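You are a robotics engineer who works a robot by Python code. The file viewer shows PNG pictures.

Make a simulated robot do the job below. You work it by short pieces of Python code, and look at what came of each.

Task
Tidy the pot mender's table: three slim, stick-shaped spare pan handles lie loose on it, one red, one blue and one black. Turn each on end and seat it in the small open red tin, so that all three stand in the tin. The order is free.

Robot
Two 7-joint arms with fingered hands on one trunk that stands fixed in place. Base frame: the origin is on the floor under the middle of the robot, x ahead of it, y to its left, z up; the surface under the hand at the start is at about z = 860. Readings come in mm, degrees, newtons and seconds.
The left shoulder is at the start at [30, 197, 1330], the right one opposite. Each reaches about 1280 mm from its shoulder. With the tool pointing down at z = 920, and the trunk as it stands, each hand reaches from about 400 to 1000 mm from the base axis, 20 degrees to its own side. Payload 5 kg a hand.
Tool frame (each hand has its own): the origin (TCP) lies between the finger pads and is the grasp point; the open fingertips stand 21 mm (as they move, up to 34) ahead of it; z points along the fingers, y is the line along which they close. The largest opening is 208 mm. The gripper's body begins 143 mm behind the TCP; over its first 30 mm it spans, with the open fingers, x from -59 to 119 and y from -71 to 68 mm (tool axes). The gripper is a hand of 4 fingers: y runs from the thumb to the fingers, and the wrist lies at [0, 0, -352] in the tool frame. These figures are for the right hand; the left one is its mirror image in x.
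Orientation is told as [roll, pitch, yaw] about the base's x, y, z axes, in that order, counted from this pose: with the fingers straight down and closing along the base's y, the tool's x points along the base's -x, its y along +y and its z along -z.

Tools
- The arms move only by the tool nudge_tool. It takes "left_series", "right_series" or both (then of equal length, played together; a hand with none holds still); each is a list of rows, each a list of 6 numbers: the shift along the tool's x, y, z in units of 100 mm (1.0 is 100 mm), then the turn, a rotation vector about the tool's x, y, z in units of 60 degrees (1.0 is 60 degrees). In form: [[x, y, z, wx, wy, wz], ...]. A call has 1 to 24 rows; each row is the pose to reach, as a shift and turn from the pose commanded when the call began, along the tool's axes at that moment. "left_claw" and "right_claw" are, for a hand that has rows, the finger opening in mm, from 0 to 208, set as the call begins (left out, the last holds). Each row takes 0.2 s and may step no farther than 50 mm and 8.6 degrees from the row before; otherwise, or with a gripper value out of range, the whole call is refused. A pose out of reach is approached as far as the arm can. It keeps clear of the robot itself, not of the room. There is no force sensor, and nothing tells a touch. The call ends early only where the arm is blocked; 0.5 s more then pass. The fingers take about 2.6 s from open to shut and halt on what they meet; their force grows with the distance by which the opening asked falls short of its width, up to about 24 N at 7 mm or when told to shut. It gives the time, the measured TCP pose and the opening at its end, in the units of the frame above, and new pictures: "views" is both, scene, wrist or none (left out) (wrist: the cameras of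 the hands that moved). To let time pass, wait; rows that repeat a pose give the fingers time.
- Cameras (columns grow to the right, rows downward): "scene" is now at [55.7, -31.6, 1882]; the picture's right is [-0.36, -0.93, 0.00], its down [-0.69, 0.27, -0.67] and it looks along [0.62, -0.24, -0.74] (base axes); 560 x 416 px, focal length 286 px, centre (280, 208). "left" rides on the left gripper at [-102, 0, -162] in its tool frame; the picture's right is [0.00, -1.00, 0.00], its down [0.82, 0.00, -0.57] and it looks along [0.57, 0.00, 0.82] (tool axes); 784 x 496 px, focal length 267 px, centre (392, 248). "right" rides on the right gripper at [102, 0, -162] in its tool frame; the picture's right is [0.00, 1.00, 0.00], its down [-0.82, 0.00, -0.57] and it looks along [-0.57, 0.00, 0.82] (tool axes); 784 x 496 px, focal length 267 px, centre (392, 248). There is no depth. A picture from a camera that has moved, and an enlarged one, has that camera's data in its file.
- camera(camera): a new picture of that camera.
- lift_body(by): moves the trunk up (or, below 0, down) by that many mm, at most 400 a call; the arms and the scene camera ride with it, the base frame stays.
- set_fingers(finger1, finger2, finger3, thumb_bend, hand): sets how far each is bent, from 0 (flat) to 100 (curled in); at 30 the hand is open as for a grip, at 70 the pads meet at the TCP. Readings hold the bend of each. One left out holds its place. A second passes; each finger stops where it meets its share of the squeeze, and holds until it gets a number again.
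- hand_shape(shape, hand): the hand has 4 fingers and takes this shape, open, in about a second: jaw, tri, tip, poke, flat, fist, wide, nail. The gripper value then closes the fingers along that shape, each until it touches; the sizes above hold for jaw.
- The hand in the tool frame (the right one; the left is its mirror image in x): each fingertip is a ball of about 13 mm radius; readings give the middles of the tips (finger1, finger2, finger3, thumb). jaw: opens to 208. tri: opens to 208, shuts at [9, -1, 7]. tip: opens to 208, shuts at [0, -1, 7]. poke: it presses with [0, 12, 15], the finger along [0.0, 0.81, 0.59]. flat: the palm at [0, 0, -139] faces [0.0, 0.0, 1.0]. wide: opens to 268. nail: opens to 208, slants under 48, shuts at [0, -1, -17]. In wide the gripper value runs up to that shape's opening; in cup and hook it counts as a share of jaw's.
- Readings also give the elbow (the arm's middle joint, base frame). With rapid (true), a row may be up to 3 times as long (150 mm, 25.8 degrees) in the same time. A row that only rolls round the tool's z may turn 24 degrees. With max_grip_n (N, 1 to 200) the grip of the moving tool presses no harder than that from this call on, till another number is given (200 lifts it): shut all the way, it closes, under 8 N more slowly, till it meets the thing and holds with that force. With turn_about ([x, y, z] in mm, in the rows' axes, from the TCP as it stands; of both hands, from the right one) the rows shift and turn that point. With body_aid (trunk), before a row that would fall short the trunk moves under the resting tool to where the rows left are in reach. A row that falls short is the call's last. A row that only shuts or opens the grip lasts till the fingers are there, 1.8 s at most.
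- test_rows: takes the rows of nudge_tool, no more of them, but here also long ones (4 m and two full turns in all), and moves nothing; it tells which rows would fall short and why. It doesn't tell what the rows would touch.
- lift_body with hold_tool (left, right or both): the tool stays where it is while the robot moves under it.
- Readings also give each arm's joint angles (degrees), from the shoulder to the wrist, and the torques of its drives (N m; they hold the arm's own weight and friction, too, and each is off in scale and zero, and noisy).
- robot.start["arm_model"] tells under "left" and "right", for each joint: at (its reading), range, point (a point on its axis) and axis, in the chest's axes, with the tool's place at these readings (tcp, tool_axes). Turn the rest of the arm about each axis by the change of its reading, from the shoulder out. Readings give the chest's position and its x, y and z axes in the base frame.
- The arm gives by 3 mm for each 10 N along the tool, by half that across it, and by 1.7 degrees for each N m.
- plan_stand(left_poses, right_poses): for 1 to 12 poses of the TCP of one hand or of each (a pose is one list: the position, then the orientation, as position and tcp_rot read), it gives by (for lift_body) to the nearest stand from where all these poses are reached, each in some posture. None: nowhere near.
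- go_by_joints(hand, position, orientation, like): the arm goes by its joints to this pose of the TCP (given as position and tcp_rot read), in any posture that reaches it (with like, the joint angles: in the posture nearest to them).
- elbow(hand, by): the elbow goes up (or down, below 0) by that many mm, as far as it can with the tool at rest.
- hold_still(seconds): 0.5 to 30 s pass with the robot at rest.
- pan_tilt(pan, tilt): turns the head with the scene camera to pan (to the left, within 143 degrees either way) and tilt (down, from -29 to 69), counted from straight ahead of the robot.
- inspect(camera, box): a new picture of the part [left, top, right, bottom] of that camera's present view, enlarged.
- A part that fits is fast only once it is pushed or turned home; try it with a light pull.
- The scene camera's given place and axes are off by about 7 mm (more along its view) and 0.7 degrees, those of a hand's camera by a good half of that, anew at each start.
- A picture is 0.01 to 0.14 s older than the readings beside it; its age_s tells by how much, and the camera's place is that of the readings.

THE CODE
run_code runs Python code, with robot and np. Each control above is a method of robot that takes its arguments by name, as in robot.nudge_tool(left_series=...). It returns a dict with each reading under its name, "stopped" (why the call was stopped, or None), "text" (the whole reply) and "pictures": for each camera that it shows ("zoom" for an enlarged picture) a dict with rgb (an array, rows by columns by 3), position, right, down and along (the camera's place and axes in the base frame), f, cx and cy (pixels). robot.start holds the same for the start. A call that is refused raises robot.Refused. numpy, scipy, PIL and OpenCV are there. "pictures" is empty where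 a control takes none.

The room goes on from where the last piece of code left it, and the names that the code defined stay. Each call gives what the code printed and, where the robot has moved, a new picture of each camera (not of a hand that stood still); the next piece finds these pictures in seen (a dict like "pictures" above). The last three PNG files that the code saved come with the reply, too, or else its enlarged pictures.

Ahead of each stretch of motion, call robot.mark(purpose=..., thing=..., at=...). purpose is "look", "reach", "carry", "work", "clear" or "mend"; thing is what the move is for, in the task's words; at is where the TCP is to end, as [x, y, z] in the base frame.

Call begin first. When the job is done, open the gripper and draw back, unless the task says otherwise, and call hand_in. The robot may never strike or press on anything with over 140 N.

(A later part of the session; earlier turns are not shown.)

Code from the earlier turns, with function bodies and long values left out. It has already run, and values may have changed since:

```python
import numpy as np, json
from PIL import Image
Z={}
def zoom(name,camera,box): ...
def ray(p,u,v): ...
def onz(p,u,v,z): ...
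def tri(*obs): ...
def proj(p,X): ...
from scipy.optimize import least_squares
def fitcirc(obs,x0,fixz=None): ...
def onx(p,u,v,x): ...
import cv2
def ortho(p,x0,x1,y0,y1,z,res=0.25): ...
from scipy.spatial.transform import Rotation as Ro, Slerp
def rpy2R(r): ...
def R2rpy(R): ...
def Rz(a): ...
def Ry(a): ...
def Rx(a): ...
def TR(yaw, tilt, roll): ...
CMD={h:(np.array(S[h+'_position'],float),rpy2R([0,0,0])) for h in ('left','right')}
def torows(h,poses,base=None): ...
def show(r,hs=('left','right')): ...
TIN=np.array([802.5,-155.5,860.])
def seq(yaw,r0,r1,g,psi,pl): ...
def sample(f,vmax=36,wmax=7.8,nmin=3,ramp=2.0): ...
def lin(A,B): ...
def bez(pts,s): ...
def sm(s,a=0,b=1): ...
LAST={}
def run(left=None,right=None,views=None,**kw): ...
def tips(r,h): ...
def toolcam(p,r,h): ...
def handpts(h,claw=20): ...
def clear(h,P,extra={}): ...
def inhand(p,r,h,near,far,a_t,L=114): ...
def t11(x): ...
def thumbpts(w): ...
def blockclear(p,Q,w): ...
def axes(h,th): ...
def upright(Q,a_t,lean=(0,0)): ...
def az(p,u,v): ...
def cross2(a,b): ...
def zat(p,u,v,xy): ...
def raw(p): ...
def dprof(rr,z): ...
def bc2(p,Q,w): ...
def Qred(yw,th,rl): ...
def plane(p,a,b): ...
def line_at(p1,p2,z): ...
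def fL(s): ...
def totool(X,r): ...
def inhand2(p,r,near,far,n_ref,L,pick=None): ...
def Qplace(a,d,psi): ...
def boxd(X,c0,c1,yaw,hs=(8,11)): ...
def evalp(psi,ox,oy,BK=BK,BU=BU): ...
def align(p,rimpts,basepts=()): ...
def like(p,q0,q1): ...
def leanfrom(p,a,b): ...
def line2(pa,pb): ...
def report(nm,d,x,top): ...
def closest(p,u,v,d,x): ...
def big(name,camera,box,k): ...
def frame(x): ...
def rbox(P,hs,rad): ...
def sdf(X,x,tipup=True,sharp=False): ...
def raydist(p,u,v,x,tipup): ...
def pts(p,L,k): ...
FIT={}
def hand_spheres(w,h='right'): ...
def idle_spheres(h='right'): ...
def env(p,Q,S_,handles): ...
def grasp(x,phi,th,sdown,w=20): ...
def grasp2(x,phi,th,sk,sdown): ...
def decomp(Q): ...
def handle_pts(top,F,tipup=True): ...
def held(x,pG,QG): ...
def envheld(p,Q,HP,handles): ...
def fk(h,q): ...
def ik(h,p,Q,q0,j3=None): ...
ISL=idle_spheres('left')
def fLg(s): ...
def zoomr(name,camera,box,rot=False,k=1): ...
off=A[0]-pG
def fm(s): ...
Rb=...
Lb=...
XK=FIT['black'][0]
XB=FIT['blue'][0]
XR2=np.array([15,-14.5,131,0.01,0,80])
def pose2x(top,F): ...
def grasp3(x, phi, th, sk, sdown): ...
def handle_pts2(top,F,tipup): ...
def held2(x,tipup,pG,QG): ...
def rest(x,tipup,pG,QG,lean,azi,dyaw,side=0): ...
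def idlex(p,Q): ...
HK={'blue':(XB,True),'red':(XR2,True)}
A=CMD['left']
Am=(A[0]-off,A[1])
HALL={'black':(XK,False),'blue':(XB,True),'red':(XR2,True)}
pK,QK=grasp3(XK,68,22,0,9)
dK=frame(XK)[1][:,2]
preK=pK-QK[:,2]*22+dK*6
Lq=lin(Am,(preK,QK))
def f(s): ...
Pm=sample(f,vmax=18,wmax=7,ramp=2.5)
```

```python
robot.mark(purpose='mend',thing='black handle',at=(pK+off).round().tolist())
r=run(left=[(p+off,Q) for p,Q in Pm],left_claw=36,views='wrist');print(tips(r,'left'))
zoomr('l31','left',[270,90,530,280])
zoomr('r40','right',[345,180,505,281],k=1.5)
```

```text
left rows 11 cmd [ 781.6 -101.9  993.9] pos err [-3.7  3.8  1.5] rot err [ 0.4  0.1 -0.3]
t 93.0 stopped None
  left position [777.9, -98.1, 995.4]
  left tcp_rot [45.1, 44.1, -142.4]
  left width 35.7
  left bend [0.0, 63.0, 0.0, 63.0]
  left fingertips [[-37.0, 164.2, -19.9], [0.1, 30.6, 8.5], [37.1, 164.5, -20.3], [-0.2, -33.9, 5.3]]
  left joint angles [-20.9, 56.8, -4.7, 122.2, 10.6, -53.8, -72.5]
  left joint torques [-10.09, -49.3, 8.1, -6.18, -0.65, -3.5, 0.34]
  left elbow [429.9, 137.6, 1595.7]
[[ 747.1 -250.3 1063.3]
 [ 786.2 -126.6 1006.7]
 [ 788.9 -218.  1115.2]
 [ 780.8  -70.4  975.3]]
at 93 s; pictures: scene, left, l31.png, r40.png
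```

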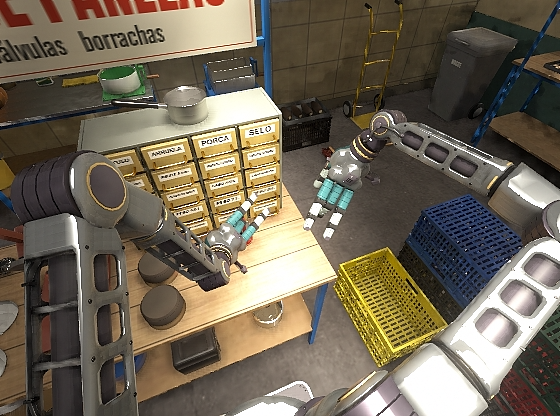

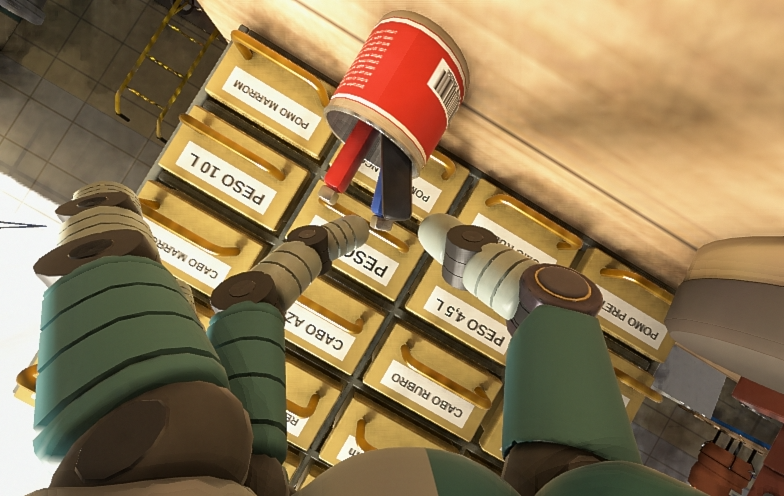

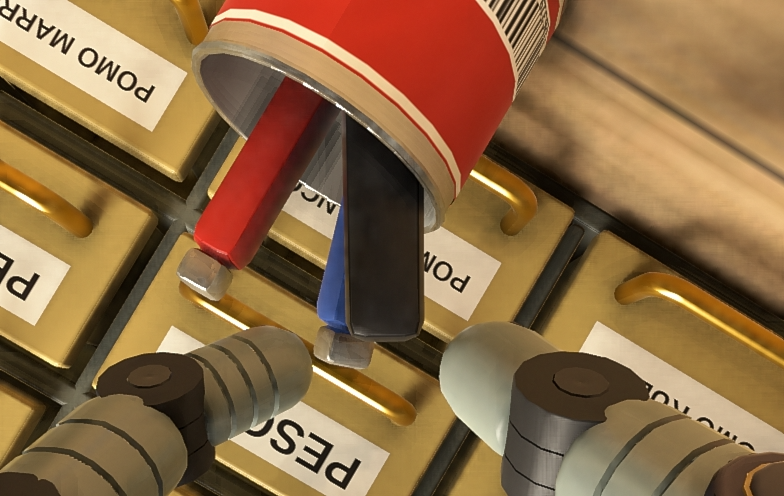

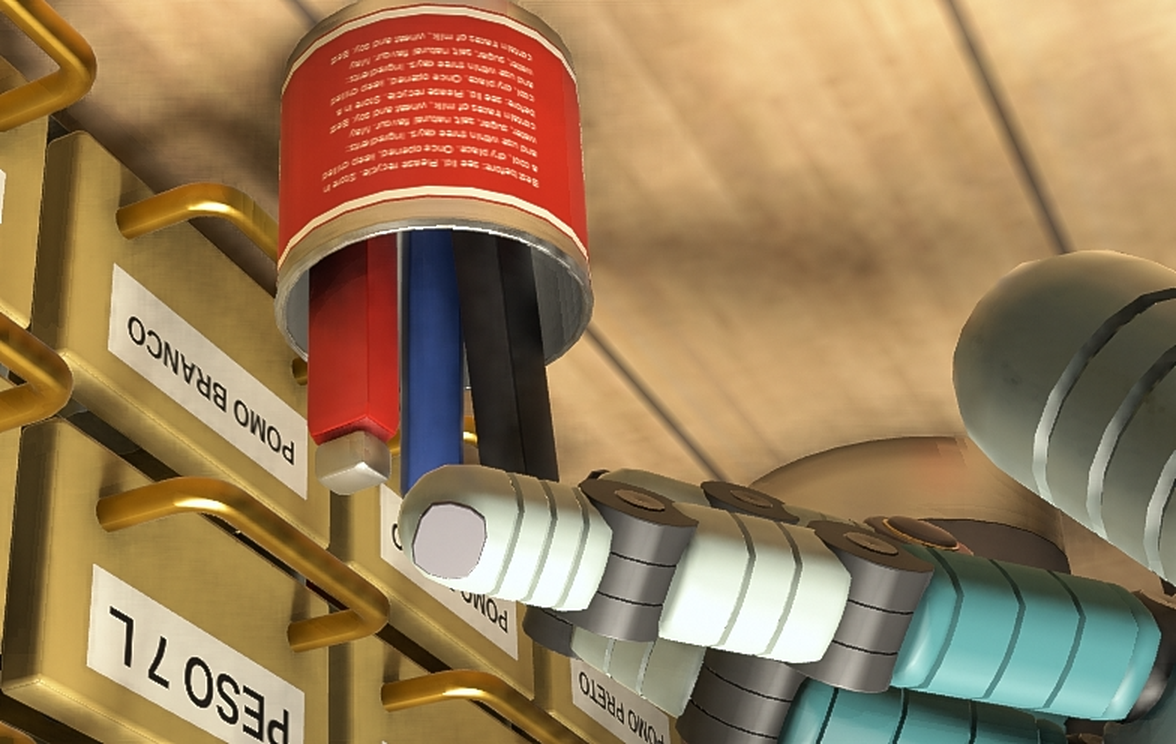

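```python
R40=like(Z['r40'],Z['r34'],Rb)
rim40=[(u/1.5,v/1.5) for u,v in [(275,305),(292,268),(350,233),(430,222),(510,233),(572,268),(593,305),(575,342),(548,362),(290,345)]]
print('rim now',fitcirc([(R40,u,v) for u,v in rim40],[800,-155,44],937)[0],'before',fitcirc([(Rb,u/1.5,v/1.5) for u,v in [(236,300),(255,255),(310,222),(390,211),(470,222),(535,260),(554,295),(535,335),(505,355),(250,335),(300,367)]],[800,-155,44],937)[0])
a=Z['r34']['rgb'].astype(np.uint8);b=Z['r40']['rgb'].astype(np.uint8)
dx=int(round(Z['r40']['cx']-Z['r34']['cx']));print(dx)
Image.fromarray(np.hstack([a[:300,130:420],b[:300,130+dx:420+dx]])).resize((1160,600),Image.LANCZOS).save('cmp.png')
zoomr('r41','right',[345,160,475,242],k=1.5)
```

```text
rim now [ 804.4 -150.2   43.9] before [ 802.8 -155.3   43.6]
24
at 93 s; pictures: cmp.png, r41.png
```

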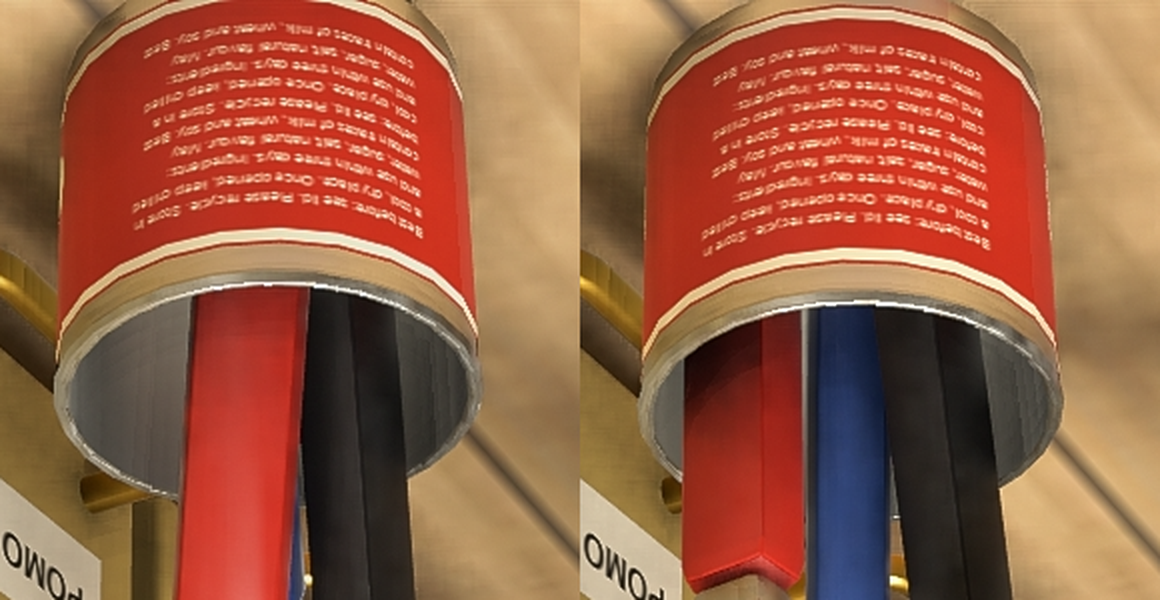

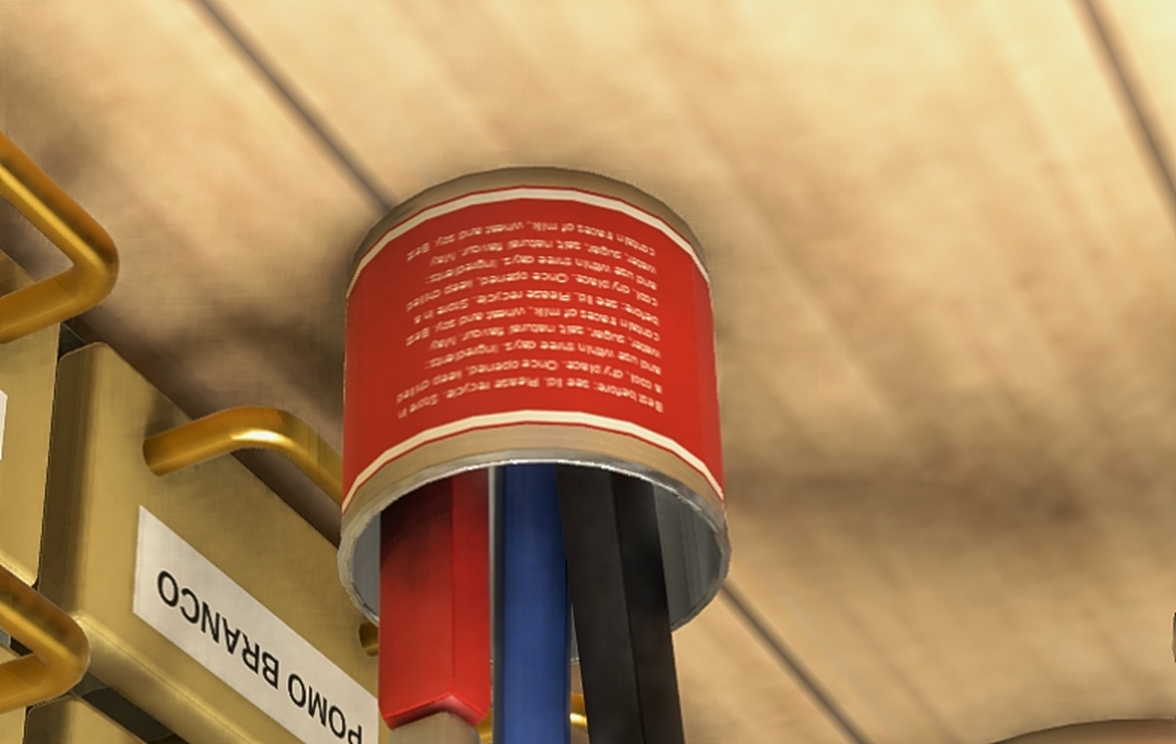

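```python
zoomr('l32','left',[300,0,510,190])
print('R sides',leanfrom(Z['r41'],(345/1.5,300/1.5),(342/1.5,505/1.5)),leanfrom(Z['r41'],(711/1.5,285/1.5),(724/1.5,495/1.5)))
R41=like(Z['r41'],Z['r34'],Rb);R33=like(Z['r33'],Z['r34'],Rb)
print('base now',fitcirc([(R41,u/1.5,v/1.5) for u,v in [(352,265),(385,215),(450,180),(530,167),(610,178),(680,215),(705,255)]],[800,-155,44],861)[0])
print('base before',fitcirc([(R33,u,v) for u,v in [(347,272),(365,245),(405,223),(450,215),(500,223),(535,243),(553,268)]],[800,-155,44],861)[0])
print('rim now',fitcirc([(R41,u/1.5,v/1.5) for u,v in [(338,560),(358,520),(430,475),(530,461),(630,475),(705,520),(731,565),(712,603),(680,627),(360,612)]],[800,-155,44],937)[0])
print('rim before',fitcirc([(R33,u,v) for u,v in [(341,440),(355,412),(400,389),(455,381),(510,390),(552,412),(567,442),(555,468),(530,484),(355,470),(385,491)]],[800,-155,44],937)[0])
print('bar',onz(R41,245/1.5,425/1.5,896),onz(R33,292,373,896))
```

```text
R sides (array([ 0.85, -0.53]), -0.33) (array([ 0.93, -0.37]), 0.13)
base now [ 802.3 -152.7   43.1]
base before [ 800.3 -158.3   43.5]
rim now [ 805.4 -148.    43.9]
rim before [ 801.4 -155.5   43.7]
bar [ 863.43855591 -180.83445377  896.        ] [ 862.06581827 -181.24364801  896.        ]
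at 93 s; pictures: l32.png
```

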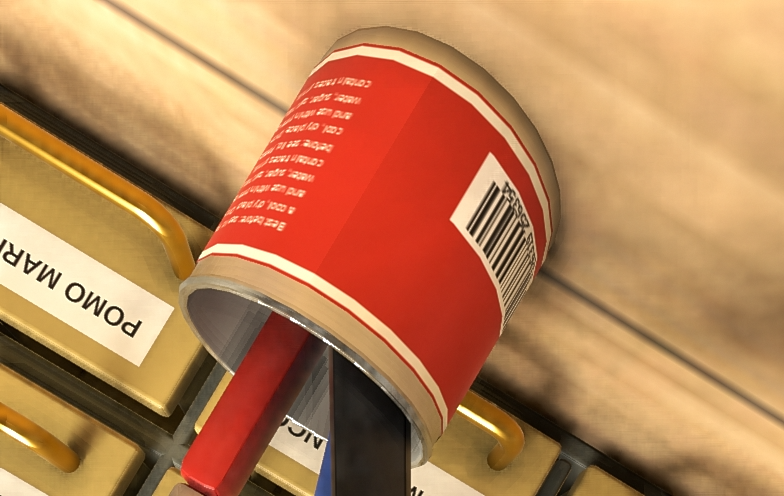

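```python
print('L sides',leanfrom(Z['l32'],(312,68),(202,252)),leanfrom(Z['l32'],(540,272),(447,430)))
print('rim L',fitcirc([(Z['l32'],u,v) for u,v in [(181,292),(200,284),(250,298),(320,335),(390,390),(422,435),(424,460),(200,338),(232,372),(300,425)]],[800,-155,44],937)[0])
print('base L',fitcirc([(Z['l32'],u,v) for u,v in [(338,38),(385,26),(440,45),(500,90),(545,150),(561,210),(553,250)]],[800,-155,44],861)[0])
L25r=raw(Z['l25'])
print('before: rim L',fitcirc([(L25r,u,v) for u,v in [(347,75),(355,65),(385,72),(420,100),(442,130),(436,148),(360,98),(372,118)]],[800,-155,44],937)[0])
print('red lean',leanfrom(Z['l31'],(302,105),(222,250)),leanfrom(Z['r40'],(352/1.5,270/1.5),(353/1.5,415/1.5)))
print('red tip',tri((Z['l31'],203,282),(Z['r40'],352/1.5,478/1.5)))
r=LAST['r'];Qm=rpy2R(r['left_tcp_rot']);pm=np.array(r['left_position'])
q=toolcam(Z['l31'],r,'left')
print('black width px',424-346,'black top model px',proj(Z['l31'],frame(XK)[0]+[0,0,3]))
```

```text
L sides (array([-0.4 , -0.92]), -0.58) (array([-0.01, -1.  ]), -0.51)
rim L [ 821.2 -151.2   46.9]
base L [ 809.9 -149.7   45.5]
before: rim L [ 815.6 -156.4   47.5]
red lean (array([-0.25, -0.97]), -2.31) (array([ 0.87, -0.49]), -0.38)
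red tip (array([ 820.2, -161.4,  994.5]), [0.4, 0.4])
black width px 78 black top model px [372.5751223  325.39246685]
at 93 s; pictures: none, as the robot has not moved
```

```python
TIN=np.array([805.0,-149.5,860.])
Le=align(Z['l32'],[(181,292),(200,284),(250,298),(320,335),(390,390),(422,435),(424,460),(200,338),(232,372),(300,425)],[(338,38),(385,26),(440,45),(500,90),(545,150),(561,210),(553,250)])
Re=align(Z['r41'],[(u/1.5,v/1.5) for u,v in [(338,560),(358,520),(430,475),(530,461),(630,475),(705,520),(731,565),(712,603),(680,627),(360,612)]],[(u/1.5,v/1.5) for u,v in [(352,265),(385,215),(450,180),(530,167),(610,178),(680,215),(705,255)]])
Le31=like(Z['l31'],Z['l32'],Le);Re40=like(Z['r40'],Z['r41'],Re)
OB3={'black':(pts(Le31,[(346,130),(345,220),(347,320),(423,195),(424,260),(423,320),(365,340),(405,341)],1)+pts(Re40,[(453,240),(468,350),(480,455),(530,250),(545,370),(557,470)],1.5),False,XK),
'blue':(pts(Le31,[(338,215),(325,270),(317,312),(315,355),(335,366),(362,369),(375,350)],1)+pts(Re40,[(410,240),(404,370),(401,480),(463,380),(463,455)],1.5),True,XB),
'red':(pts(Le31,[(285,80),(240,160),(197,232),(330,120),(290,195),(248,262),(178,272),(195,292),(218,300)],1)+pts(Re40,[(309,275),(308,420),(396,245),(398,420),(317,470),(345,495),(388,470)],1.5),True,np.array([15,-17,131,1,90,-10]))}
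NEW={}
for nm,(obs,tu,x0) in OB3.items():
    x0=np.array(x0,float)
    def res(x):
        out=[raydist(p,u,v,x,tu) for p,u,v in obs];top,F=frame(x);ft=top-F[:,2]*128-TIN
        return np.r_[out,(ft[2]-(8 if nm!='red' else 3))*0.3,(x-x0)*([0.15,0.15,0.15,0.2,0.05,0.02] if nm!='red' else [0,0,0,0.1,0.001,0.01])]
    o=least_squares(res,x0,diff_step=1e-3);top,F=frame(o.x);NEW[nm]=o.x
    print(nm,np.round(o.x,1),'foot',np.round(top-F[:,2]*128-TIN,1),'rms',round(np.sqrt(np.mean(o.fun**2)),2))
q27=toolcam(Z['l27'],{'left_position':[825.3,-118.2,1009.1],'left_tcp_rot':[50.9,45.2,-151.9]},'left');print('pinch in cam frame',onx(q27,388,279,0),q27['position'],toolcam(Z['l31'],r,'left')['position'])
```

```text
shift [ 2.5 -1.9 -5.7] rms 0.84
shift [ 6.   3.9 -9.3] rms 1.06
black [ -3.7  47.2 116.1  32.7  74.  106.3] foot [-22.8 -19.2   8.4] rms 0.26
blue [ 23.5  39.4 127.5  23.3  54.2  92.3] foot [-6.  -1.7  9.9] rms 0.85
red [ 17.3 -14.1 131.9   0.6  77.1  10.8] foot [ 17.  -15.4   3.9] rms 0.34
pinch in cam frame [ 0.         -1.44735212  7.38117248] [-102.60858511    0.383087   -162.23954976] [-101.13171166    0.6524483  -161.66140915]
at 93 s; pictures: none, as the robot has not moved
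```

```python
Lf=like(Z['l30'],Z['l28'],Lb)
obs=OB3['blue'][0]+pts(Lf,[(470,215),(483,280),(499,340),(514,360),(525,380)],1)
x0=NEW['blue'].copy()
def res(x):
    top,F=frame(x);ft=top-F[:,2]*128-TIN
    return np.r_[[raydist(p,u,v,x,True) for p,u,v in obs],(ft[2]-7)*0.3,(x-x0)*[0,0,0,0.02,0.01,0.01]]
o=least_squares(res,x0,diff_step=1e-3);top,F=frame(o.x);print(np.round(o.x,1),np.round(top-F[:,2]*128-TIN,1),np.round(o.fun,1))
XB=o.x;XK=NEW['black'];XR2=NEW['red']
def overlay(p,items,name,k=1):
    im=cv2.resize(p['rgb'].astype(np.uint8),None,fx=k,fy=k)
    for x,tu,col in items:
        top,F=frame(x)
        for s0,s1,a,b in (((14,128,7,9.8),(0,14,6.2,8)) if tu else ((0,114,7,9.8),(114,128,6.2,8))):
            C=[(a,b),(a,-b),(-a,-b),(-a,b)]
            P0=[proj(p,top+F[:,0]*i+F[:,1]*j-F[:,2]*s0)*k for i,j in C];P1=[proj(p,top+F[:,0]*i+F[:,1]*j-F[:,2]*s1)*k for i,j in C]
            for i in range(4):
                for u,v in ((P0[i],P0[(i+1)%4]),(P1[i],P1[(i+1)%4]),(P0[i],P1[i])): cv2.line(im,tuple(int(t) for t in u),tuple(int(t) for t in v),col,1,cv2.LINE_AA)
    Image.fromarray(im).save(name)
it=[(XB,True,(0,255,255)),(XK,False,(0,255,0)),(XR2,True,(255,255,0))]
overlay(Le31,it,'o1.png',1.4);overlay(Re40,it,'o2.png',1.4)
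HK={'blue':(XB,True),'red':(XR2,True)}
# hand pose in the tin frame
pT=pm+(np.array(Le['position'])-np.array(Z['l32']['position']));print('hand',np.round(pT-TIN,1))
off=CMD['left'][0]-pT;print('off',off)
for phi in (60,66,72):
    p,Q=grasp3(XK,phi,22,0,9);print(phi,np.round(decomp(Q)),np.round(Qm.T@(p-pT),1),env(p,Q,hand_spheres(36),HK),idlex(p,Q))
```

```text
[ 22.5  36.6 128.2  21.7  54.1  96.3] [-5.2 -1.6  9.3] [-2.5 -2.2 -0.7 -0.8  0.6  0.8  2.4 -0.3  0.1 -0.2  0.6  1.3  1.7  2.7
  2.6  1.9  0.5  0.7 -0.  -0.   0.  -0.  -0.   0. ]
hand [-24.6  49.5 129.7]
off [ 1.13379274 -1.97984523  4.24753799]
60 [ -3.  56. 145.] [-6.9 -1.5 22.3] {'bar': 33.3, 'front': 62.9, 'tin': 17.5, 'blue': -1.8, 'red': 3.1} -13.9
66 [ -8.  59. 145.] [-7.  -2.1 22.1] {'bar': 36.1, 'front': 65.9, 'tin': 16.9, 'blue': 0.3, 'red': 7.0} -1.5
72 [-14.  62. 144.] [-7.1 -2.8 22. ] {'bar': 39.0, 'front': 69.0, 'tin': 16.3, 'blue': 2.4, 'red': 10.7} 11.2
at 93 s; pictures: o1.png, o2.png
```

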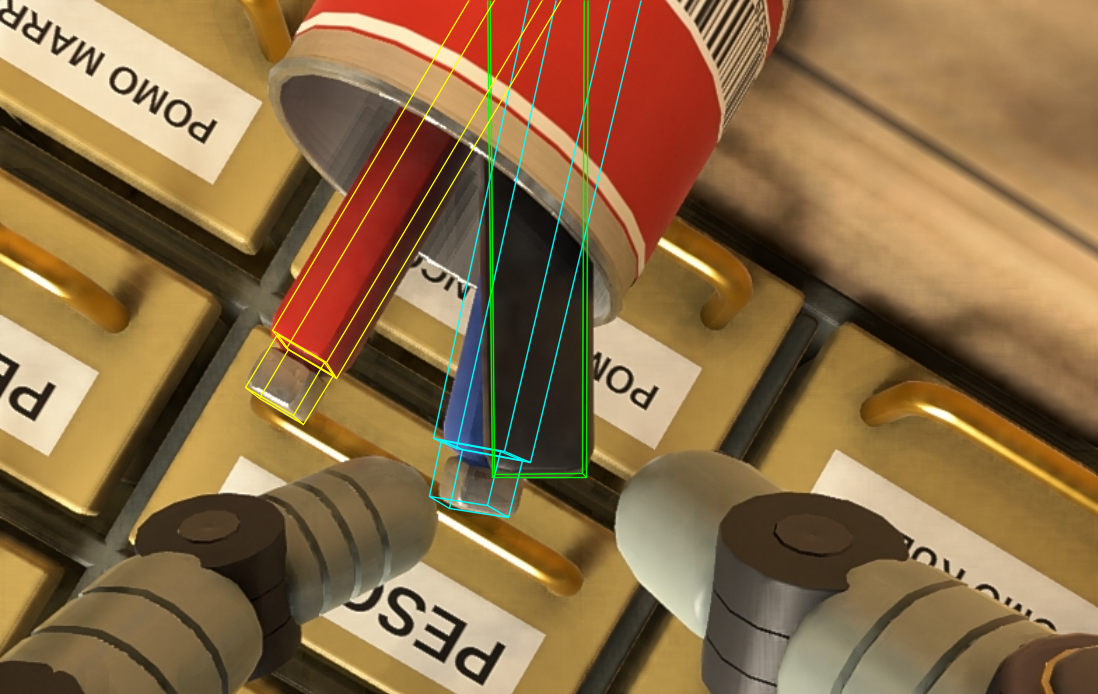

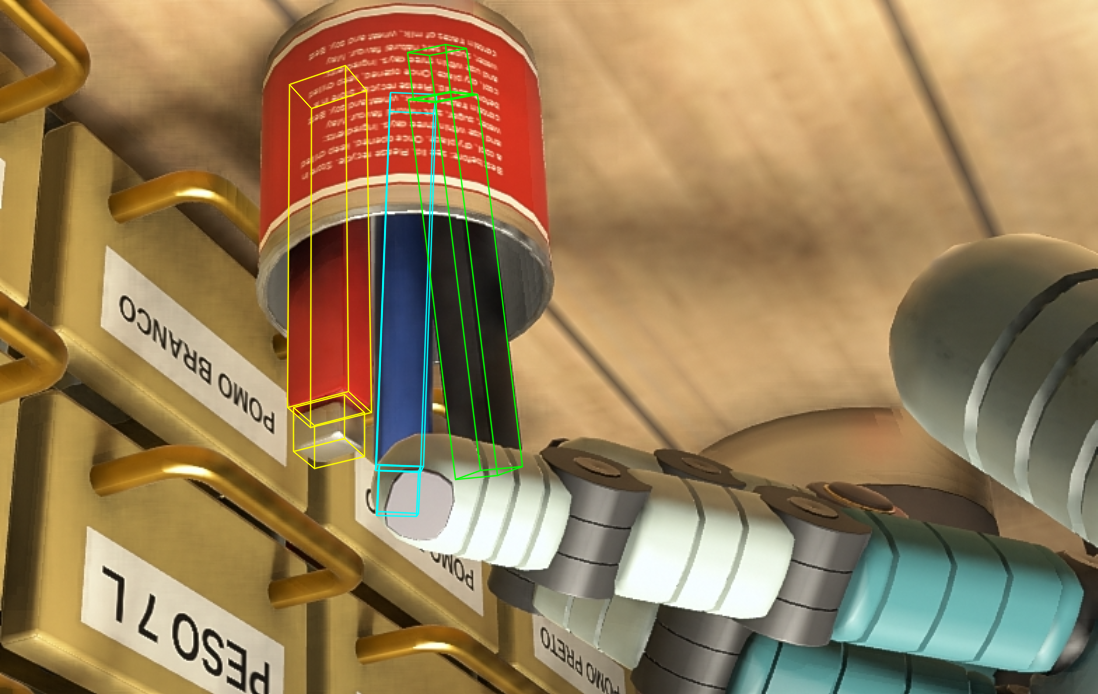

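```python
print('blue lean',leanfrom(Lf,(470,215),(499,340)),leanfrom(Le31,(338,215),(318,305)),leanfrom(Re40,(410/1.5,240/1.5),(401/1.5,480/1.5)))
pK,QK=grasp3(XK,74,22,0,9);pK=pK-QK[:,2]*1.0;print(np.round(decomp(QK)),np.round(Qm.T@(pK-pT),1),env(pK,QK,hand_spheres(36),HK),idlex(pK,QK))
HPk,fTk,FTk=held2(XK,False,pK,QK)
def rest2(x,QG,fT,foot,lean,azi,dyaw):
    top,F=frame(x);d1=np.array([np.sin(np.radians(lean))*np.cos(np.radians(azi)),np.sin(np.radians(lean))*np.sin(np.radians(azi)),np.cos(np.radians(lean))])
    ax=np.cross(F[:,2],d1);Q=Ro.from_rotvec(d1*np.radians(dyaw)).as_matrix()@Ro.from_rotvec(ax/np.linalg.norm(ax)*np.arcsin(np.linalg.norm(ax))).as_matrix()@QG
    return TIN+np.array(foot)-Q@fT,Q
out=[]
for azi in (90,105,120,135):
  for dy in (0,10,20):
    for fx in np.arange(-24,-12,1.5):
      for fy in np.arange(2,20,1.5):
        p,Q=rest2(XK,QK,fTk,[fx,fy,4],10,azi,dy);e=envheld(p,Q,HPk,HK)
        if 1.5<e['wall']<3.2: out.append((e['hblue'],azi,dy,fx,fy,p,Q))
out.sort(key=lambda t:-t[0]);seen_=set()
for o_ in out:
    if o_[1:3] in seen_: continue
    seen_.add(o_[1:3]);print(o_[:5],np.round(decomp(o_[6])),env(o_[5],o_[6],hand_spheres(34),HK),idlex(o_[5],o_[6]))
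```

```text
blue lean (array([ 0.17, -0.99]), -14.33) (array([-0.07, -1.  ]), -18.43) (array([ 0.87, -0.49]), 2.51)
[-15.  63. 144.] [-7.2 -3.  21. ] {'bar': 40.8, 'front': 70.9, 'tin': 16.6, 'blue': 3.8, 'red': 12.6} 16.4
(2.7, 90, 0, np.float64(-24.0), np.float64(2.0)) [ -3.  68. 169.] {'bar': 60.1, 'front': 90.7, 'tin': 28.0, 'blue': 28.1, 'red': 18.4} 44.0
(0.6, 105, 0, np.float64(-21.0), np.float64(2.0)) [ -2.  71. 170.] {'bar': 62.2, 'front': 92.8, 'tin': 28.3, 'blue': 30.0, 'red': 20.4} 46.9
(-0.3, 90, 10, np.float64(-22.5), np.float64(3.5)) [  7.  66. 169.] {'bar': 53.6, 'front': 84.1, 'tin': 29.1, 'blue': 27.0, 'red': 12.2} 20.8
(-0.8, 90, 20, np.float64(-22.5), np.float64(3.5)) [ 17.  65. 170.] {'bar': 48.7, 'front': 79.2, 'tin': 29.8, 'blue': 23.2, 'red': 7.8} 0.3
(-1.2, 120, 0, np.float64(-18.0), np.float64(2.0)) [ -1.  73. 171.] {'bar': 64.0, 'front': 94.6, 'tin': 28.4, 'blue': 31.0, 'red': 21.9} 49.4
(-1.4, 135, 0, np.float64(-16.5), np.float64(2.0)) [  0.  75. 172.] {'bar': 66.7, 'front': 97.2, 'tin': 28.7, 'blue': 32.0, 'red': 24.1} 52.6
(-2.5, 105, 10, np.float64(-19.5), np.float64(3.5)) [  8.  69. 169.] {'bar': 55.7, 'front': 86.2, 'tin': 29.2, 'blue': 28.8, 'red': 14.2} 23.8
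(-2.8, 105, 20, np.float64(-19.5), np.float64(3.5)) [ 17.  67. 169.] {'bar': 50.8, 'front': 81.3, 'tin': 29.8, 'blue': 24.8, 'red': 9.7} 3.3
(-3.1, 120, 10, np.float64(-18.0), np.float64(2.0)) [  9.  71. 170.] {'bar': 58.9, 'front': 89.5, 'tin': 28.9, 'blue': 33.2, 'red': 17.1} 27.9
(-3.3, 135, 10, np.float64(-16.5), np.float64(2.0)) [ 10.  74. 171.] {'bar': 61.6, 'front': 92.1, 'tin': 29.1, 'blue': 36.3, 'red': 19.3} 31.3
(-4.4, 120, 20, np.float64(-18.0), np.float64(2.0)) [ 18.  70. 169.] {'bar': 54.1, 'front': 84.6, 'tin': 29.5, 'blue': 29.3, 'red': 12.6} 7.6
(-5.2, 135, 20, np.float64(-16.5), np.float64(2.0)) [ 19.  72. 170.] {'bar': 56.7, 'front': 87.3, 'tin': 29.6, 'blue': 33.1, 'red': 14.8} 11.0
at 93 s; pictures: none, as the robot has not moved
```

```python
out=[]
for lean in (10,15):
 for azi in (60,75,90):
  for dy in (-10,-20,-30):
    best=None
    for fx in np.arange(-28,-14,1.5):
      for fy in np.arange(-6,18,1.5):
        p,Q=rest2(XK,QK,fTk,[fx,fy,4],lean,azi,dy);e=envheld(p,Q,HPk,HK)
        W=p+HPk@Q.T;m=(W[:,2]>925)&(W[:,2]<939);rim=41.5-np.hypot(W[m,0]-TIN[0],W[m,1]-TIN[1]).max()
        if e['wall']>1.5 and rim<3.2 and (best is None or e['hblue']>best[0]): best=(e['hblue'],e['wall'],fx,fy,p,Q)
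    if best: print(lean,azi,dy,[float(v) for v in best[:4]],np.round(decomp(best[5])),env(best[4],best[5],hand_spheres(34),HK),idlex(best[4],best[5]))
```

```text
10 60 -10 [7.4, 1.7, -28.0, 7.5] [-15.  65. 170.] {'bar': 50.6, 'front': 79.5, 'tin': 27.8, 'blue': 18.7, 'red': 17.9} 59.1
10 60 -20 [8.8, 2.4, -28.0, 7.5] [-25.  67. 169.] {'bar': 45.5, 'front': 74.2, 'tin': 26.8, 'blue': 13.5, 'red': 22.9} 80.7
10 60 -30 [9.4, 2.2, -28.0, 9.0] [-35.  68. 169.] {'bar': 40.6, 'front': 69.1, 'tin': 26.4, 'blue': 8.9, 'red': 27.9} 101.4
10 75 -10 [7.6, 1.6, -28.0, 3.0] [-14.  67. 169.] {'bar': 55.9, 'front': 84.9, 'tin': 27.2, 'blue': 22.0, 'red': 22.3} 64.3
10 75 -20 [7.2, 2.6, -28.0, 3.0] [-24.  69. 169.] {'bar': 50.7, 'front': 79.5, 'tin': 26.4, 'blue': 16.8, 'red': 27.2} 86.0
10 75 -30 [7.8, 2.7, -28.0, 4.5] [-34.  71. 170.] {'bar': 45.7, 'front': 74.3, 'tin': 26.1, 'blue': 12.2, 'red': 32.1} 106.9
10 90 -10 [5.7, 2.2, -28.0, -3.0] [-13.  70. 169.] {'bar': 61.4, 'front': 90.5, 'tin': 26.4, 'blue': 24.3, 'red': 27.1} 70.0
10 90 -20 [6.5, 1.7, -28.0, 0.0] [-23.  72. 170.] {'bar': 56.1, 'front': 85.1, 'tin': 26.5, 'blue': 20.6, 'red': 32.1} 91.9
10 90 -30 [7.1, 1.8, -28.0, 1.5] [-32.  73. 171.] {'bar': 51.0, 'front': 80.0, 'tin': 26.4, 'blue': 15.9, 'red': 36.8} 112.8
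15 60 -10 [6.6, 2.9, -28.0, 3.0] [-18.  64. 164.] {'bar': 47.2, 'front': 74.5, 'tin': 24.4, 'blue': 16.0, 'red': 14.0} 52.2
15 60 -20 [7.3, 2.3, -28.0, 4.5] [-27.  66. 164.] {'bar': 42.3, 'front': 69.2, 'tin': 23.9, 'blue': 11.7, 'red': 19.5} 73.7
15 60 -30 [7.9, 1.8, -28.0, 6.0] [-37.  69. 164.] {'bar': 37.7, 'front': 64.1, 'tin': 23.4, 'blue': 7.4, 'red': 25.0} 94.4
15 75 -10 [5.6, 1.8, -28.0, -1.5] [-16.  67. 164.] {'bar': 54.8, 'front': 82.4, 'tin': 24.0, 'blue': 22.0, 'red': 20.4} 60.2
15 75 -20 [5.4, 2.6, -28.0, -1.5] [-26.  70. 164.] {'bar': 49.7, 'front': 77.0, 'tin': 23.0, 'blue': 16.8, 'red': 25.3} 82.0
15 75 -30 [6.1, 2.5, -28.0, 0.0] [-35.  73. 165.] {'bar': 44.8, 'front': 71.9, 'tin': 22.7, 'blue': 12.2, 'red': 30.6} 102.8
15 90 -10 [3.9, 1.6, -26.5, -6.0] [-14.  71. 164.] {'bar': 61.4, 'front': 89.3, 'tin': 23.6, 'blue': 26.3, 'red': 25.8} 67.7
15 90 -20 [4.3, 2.7, -26.5, -6.0] [-24.  73. 165.] {'bar': 56.1, 'front': 83.8, 'tin': 22.7, 'blue': 21.1, 'red': 30.7} 89.5
15 90 -30 [5.0, 1.9, -26.5, -3.0] [-33.  76. 166.] {'bar': 51.1, 'front': 78.7, 'tin': 23.1, 'blue': 17.3, 'red': 35.9} 110.5
at 93 s; pictures: none, as the robot has not moved
```

```python
A=CMD['left'];B=(pK+off,QK);Lq=lin(A,B)
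P=sample(lambda s:(bez([A[0],B[0]-QK[:,2]*12,B[0]],s),Lq(sm(s,0,0.7))[1]),vmax=10,wmax=5)
print([min(env(p-off,Q,hand_spheres(36),{'black':(XK,False),**HK}).values()) for p,Q in P])
r=run(left=P,views='wrist');print(tips(r,'left'))
zoomr('l33','left',[300,150,490,270])
zoomr('r42','right',[345,180,505,281],k=1.5)
```

```text
[7.4, 6.6, 6.6, 5.0, 3.8]
left rows 5 cmd [ 794.6 -108.   976.8] pos err [-1.7  2.2  1.6] rot err [ 0.3 -0.1  0.1]
t 94.5 stopped None
  left position [792.9, -105.8, 978.4]
  left tcp_rot [48.7, 46.7, -137.6]
  left width 35.7
  left bend [0.0, 63.0, 0.0, 63.0]
  left fingertips [[-37.0, 164.2, -19.9], [0.1, 30.6, 8.5], [37.1, 164.5, -20.3], [-0.2, -33.9, 5.3]]
  left joint angles [-21.7, 61.9, -4.9, 119.5, 12.4, -60.2, -72.0]
  left joint torques [-10.62, -51.76, 8.17, -5.5, -0.76, -3.83, 0.29]
  left elbow [443.4, 111.5, 1563.1]
[[ 763.8 -258.9 1045.1]
 [ 801.5 -133.9  990.4]
 [ 801.  -224.8 1099.3]
 [ 796.   -78.1  958.4]]
at 95 s; pictures: scene, left, l33.png, r42.png
```

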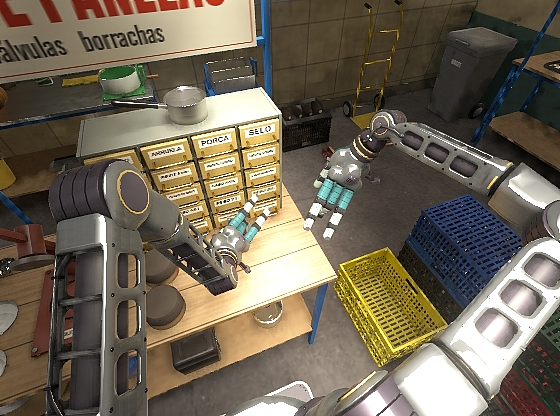

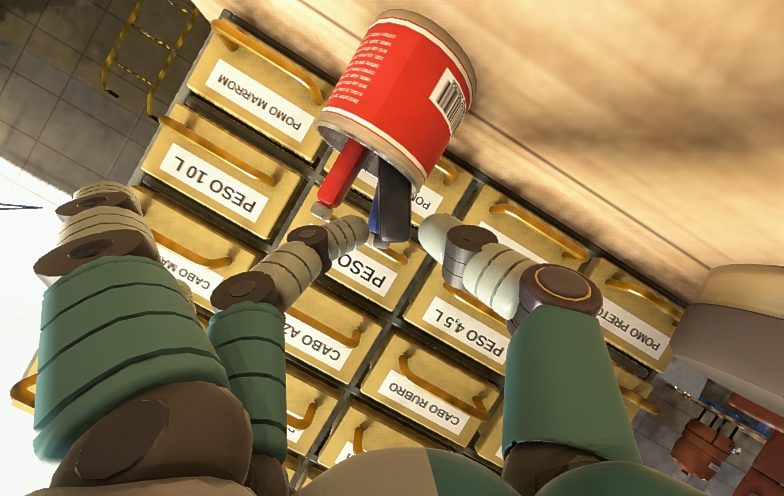

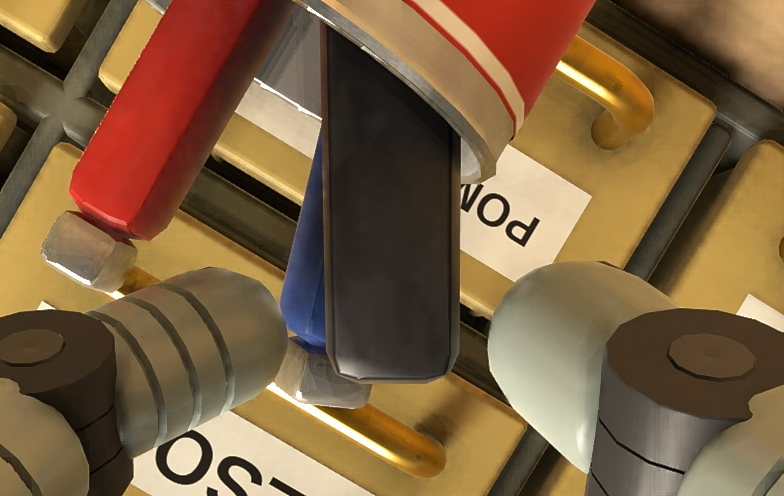

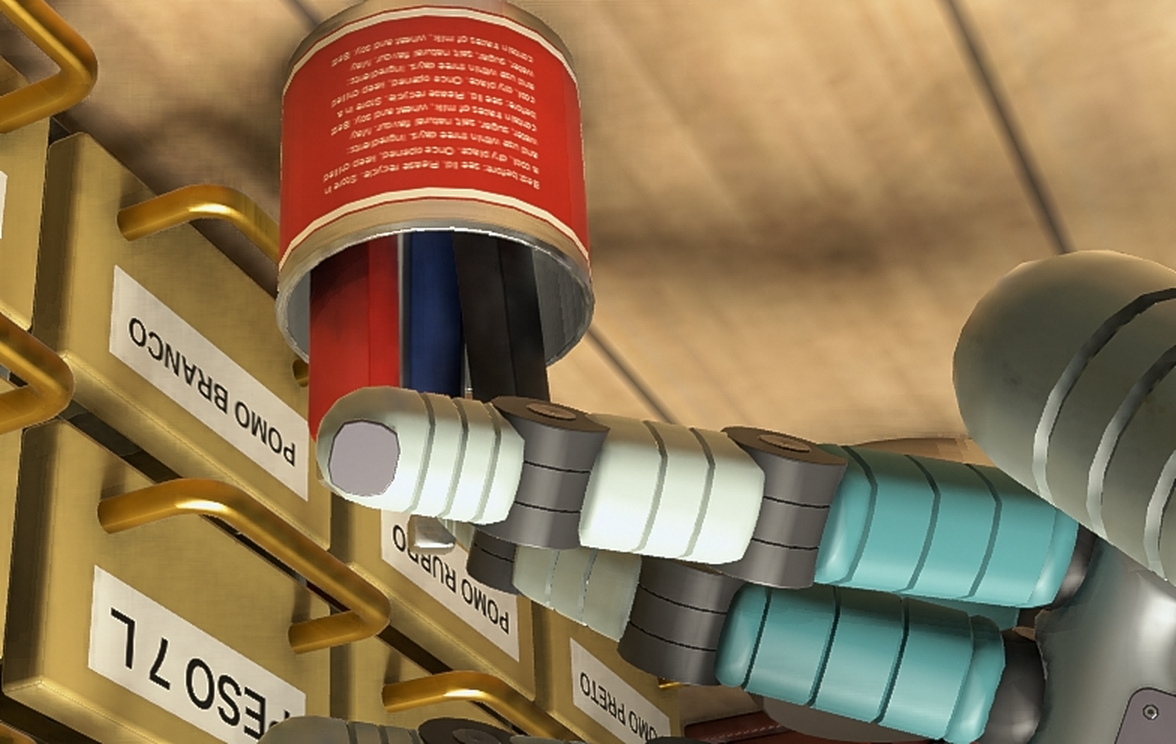

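```python
A=CMD['left']
r=run(left=[A]*4,left_claw=0,max_grip_n=14,views='wrist')
zoomr('l34','left',[300,150,490,270])
p1,Q1=rest2(XK,QK,fTk,[-26,7,4.5],12,68,-20);print(np.round(decomp(Q1)),envheld(p1,Q1,HPk,HK),env(p1,Q1,hand_spheres(34),HK))
f0=pK+QK@fTk;f1=p1+Q1@fTk;Lq=lin((pK,QK),(p1,Q1))
best=None
for c1 in ([0,8,12],[2,10,14],[-1,10,10],[0,12,10]):
  for g in (0.8,1,1.25):
    def fm(s):
        Q=Lq(s**g)[1];return bez([f0,f0+c1,f1+[-1,-5,8],f1],s)-Q@fTk,Q
    E=[envheld(*fm(s),HPk,HK) for s in np.linspace(0,1,15)]
    sc=min(min(e['wall'],e['hblue']) for e in E[2:])
    if best is None or sc>best[0]: best=(sc,c1,g,[(e['wall'],e['hblue']) for e in E])
print(best)
```

```text
left rows 4 cmd [ 794.6 -108.   976.8] pos err [-1.8  2.2  1.5] rot err [ 0.3 -0.1  0.1]
t 96.6 stopped None
  left position [792.8, -105.8, 978.3]
  left tcp_rot [48.7, 46.7, -137.6]
  left width 20.1
  left bend [22.0, 67.0, 23.0, 66.0]
  left fingertips [[-36.5, 130.3, 4.1], [-0.4, 21.6, 8.1], [37.4, 128.6, 4.4], [0.6, -26.6, 4.9]]
  left joint angles [-21.7, 61.9, -4.9, 119.5, 12.4, -60.1, -72.0]
  left joint torques [-10.39, -51.73, 7.79, -5.83, -0.69, -3.88, 0.3]
  left elbow [443.4, 111.5, 1563.1]
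[-25.  68. 167.] {'wall': 1.1, 'hblue': 7.2, 'hred': 28.8} {'bar': 45.2, 'front': 73.4, 'tin': 26.8, 'blue': 15.0, 'red': 22.9}
(0.8, [-1, 10, 10], 1, [(2.5, -0.3), (3.5, -0.0), (4.5, 1.0), (5.2, 2.0), (4.5, 2.3), (3.8, 2.2), (5.3, 2.3), (4.5, 2.7), (3.8, 3.3), (3.1, 4.2), (2.6, 5.0), (0.9, 5.8), (0.8, 6.5), (0.8, 6.9), (1.1, 7.2)])
at 97 s; pictures: scene, left, l34.png
```

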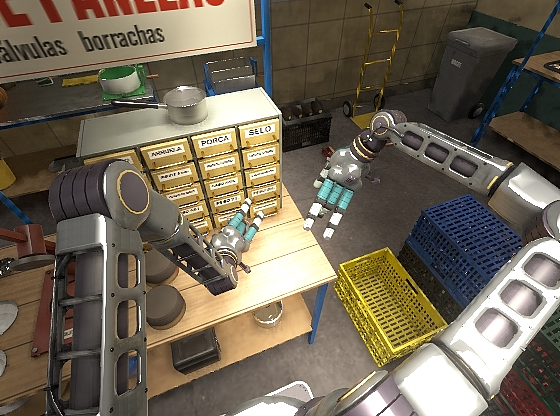

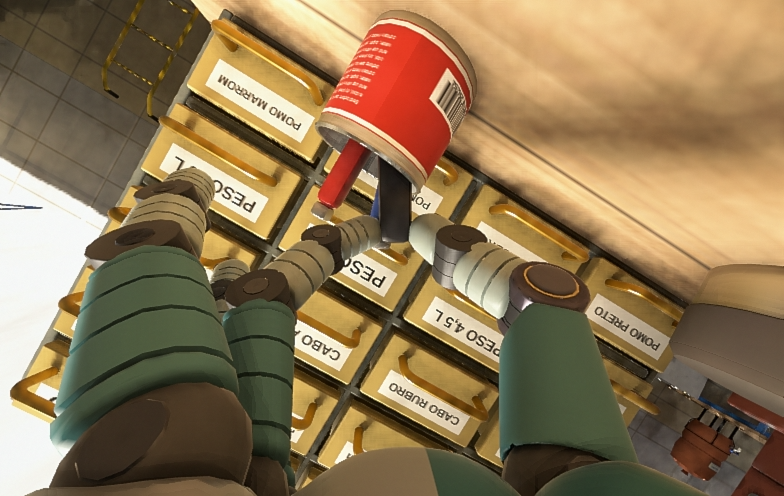

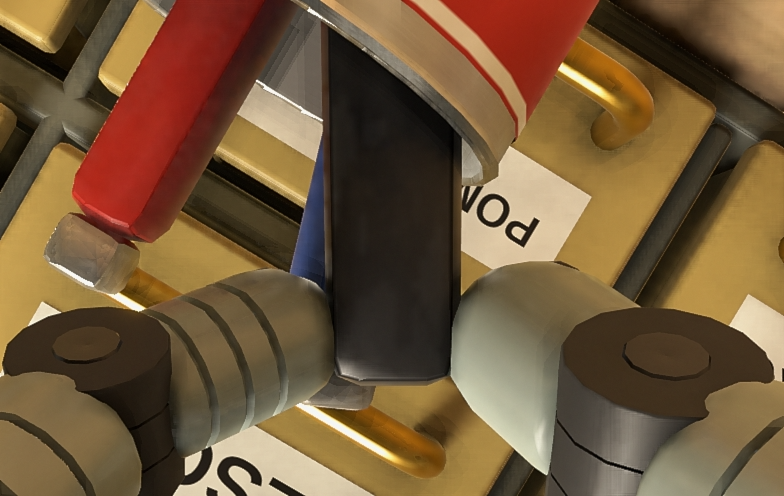

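```python
p1,Q1=rest2(XK,QK,fTk,[-24.5,4.5,5.5],12,68,-20);print(envheld(p1,Q1,HPk,HK))
f1=p1+Q1@fTk;Lq=lin((pK,QK),(p1,Q1))
def fm(s):
    Q=Lq(min(1,s/0.9))[1];return bez([f0,f0+[-1.5,10,10],f1+[-1,-5,9],f1],s)-Q@fTk,Q
Pm=sample(fm,vmax=8,wmax=4.5,ramp=2.5)
print([(envheld(p,Q,HPk,HK)['wall'],envheld(p,Q,HPk,HK)['hblue'],env(p,Q,hand_spheres(20),HK)['blue']) for p,Q in Pm])
r=run(left=[(p+off,Q) for p,Q in Pm],views='wrist');print(tips(r,'left'))
zoomr('l35','left',[270,60,530,270])
zoomr('r43','right',[345,170,505,271],k=1.5)
```

```text
{'wall': 4.0, 'hblue': 4.7, 'hred': 26.2}
[(2.9, -0.5, 0.1), (3.9, 0.3, 2.6), (5.2, 1.9, 7.0), (6.2, 2.7, 11.2), (6.7, 2.5, 13.9), (6.3, 2.7, 13.4), (6.0, 3.2, 12.6), (6.0, 4.0, 11.5), (4.5, 4.5, 11.3), (4.0, 4.7, 11.4)]
left rows 10 cmd [ 784.2 -121.9  989.2] pos err [-1.6  0.2  1. ] rot err [ 0.  -0.1 -0.2]
t 99.0 stopped None
  left position [782.6, -121.7, 990.2]
  left tcp_rot [29.2, 64.9, -173.7]
  left width 19.8
  left bend [25.0, 67.0, 26.0, 66.0]
  left fingertips [[-37.6, 125.1, 6.1], [-0.4, 21.6, 8.1], [37.1, 124.2, 5.8], [0.6, -26.6, 4.9]]
  left joint angles [-24.6, 62.6, -13.5, 121.5, -4.6, -65.0, -84.5]
  left joint torques [-11.16, -50.7, 5.81, -5.43, 0.02, -4.24, 0.34]
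  left elbow [437.9, 93.0, 1559.5]
[[ 728.9 -240.5  979.8]
 [ 781.8 -144.7  991.3]
 [ 760.5 -236.1 1047.4]
 [ 796.1  -99.3  983.4]]
at 99 s; pictures: scene, left, l35.png, r43.png
```

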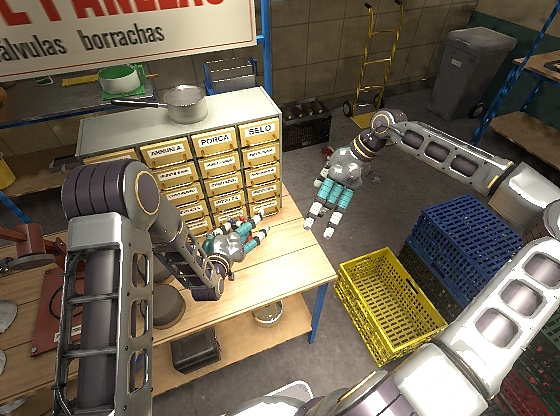

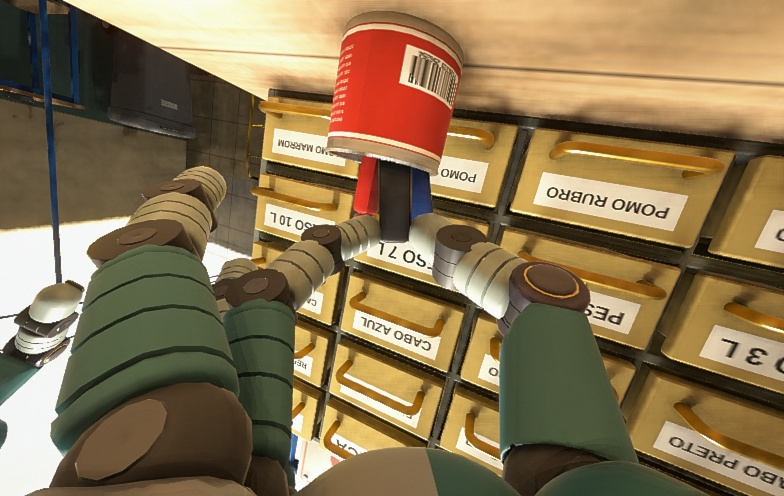

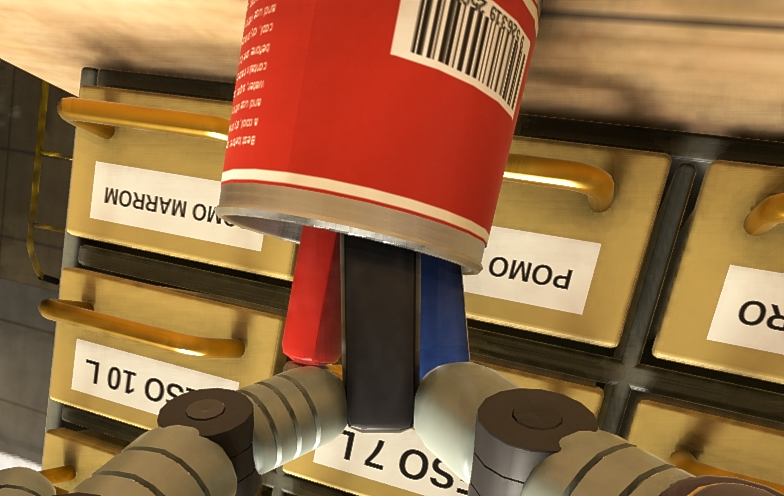

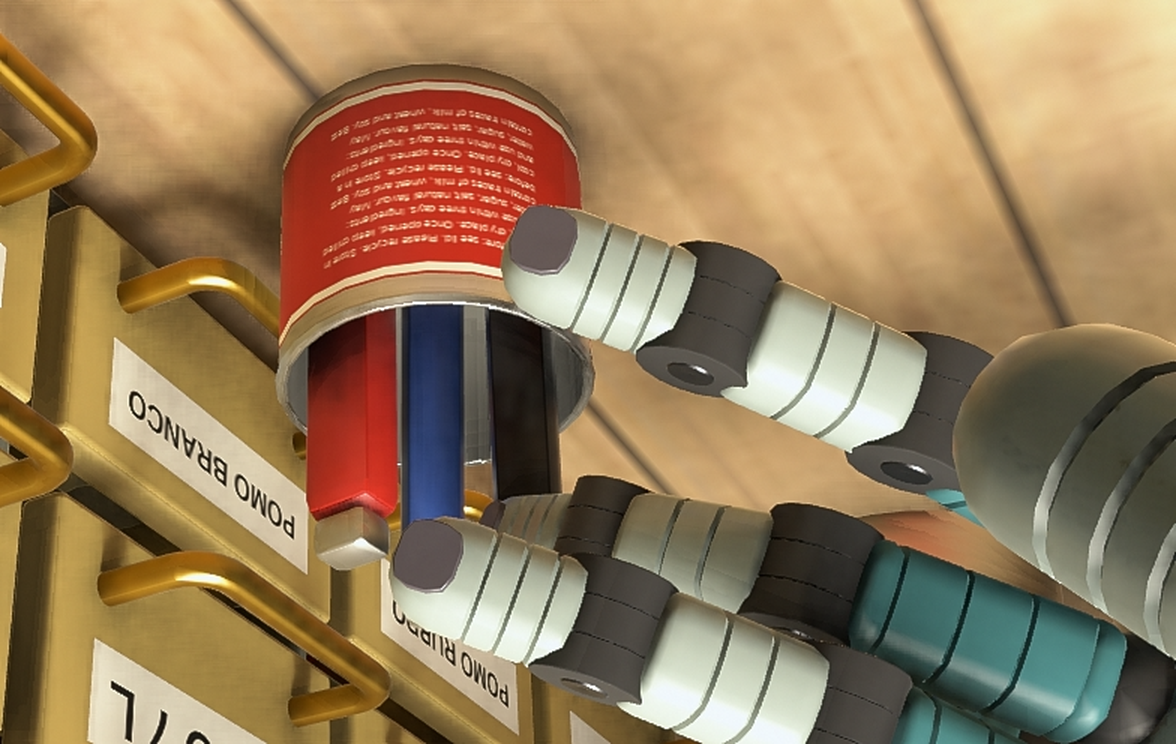

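```python
A=CMD['left']
r=run(left=[(A[0]+[0,0,-2.0],A[1])])
zoomr('l36','left',[270,60,530,270])
```

```text
left rows 1 cmd [ 784.2 -121.9  987.2] pos err [-1.5  1.8  3.1] rot err [-0.1 -0.2  0.1]
t 99.6 stopped None
  left position [782.7, -120.1, 990.3]
  left tcp_rot [29.4, 65.0, -173.3]
  left width 19.8
  left bend [25.0, 67.0, 26.0, 66.0]
  left fingertips [[-37.6, 125.1, 6.1], [-0.4, 21.6, 8.1], [37.1, 124.2, 5.8], [0.6, -26.6, 4.9]]
  left joint angles [-24.5, 62.9, -13.5, 121.4, -4.6, -65.3, -84.4]
  left joint torques [-9.63, -47.19, 5.54, -3.56, -0.13, -3.1, 0.33]
  left elbow [440.0, 92.7, 1559.1]
at 100 s; pictures: scene, l36.png
```

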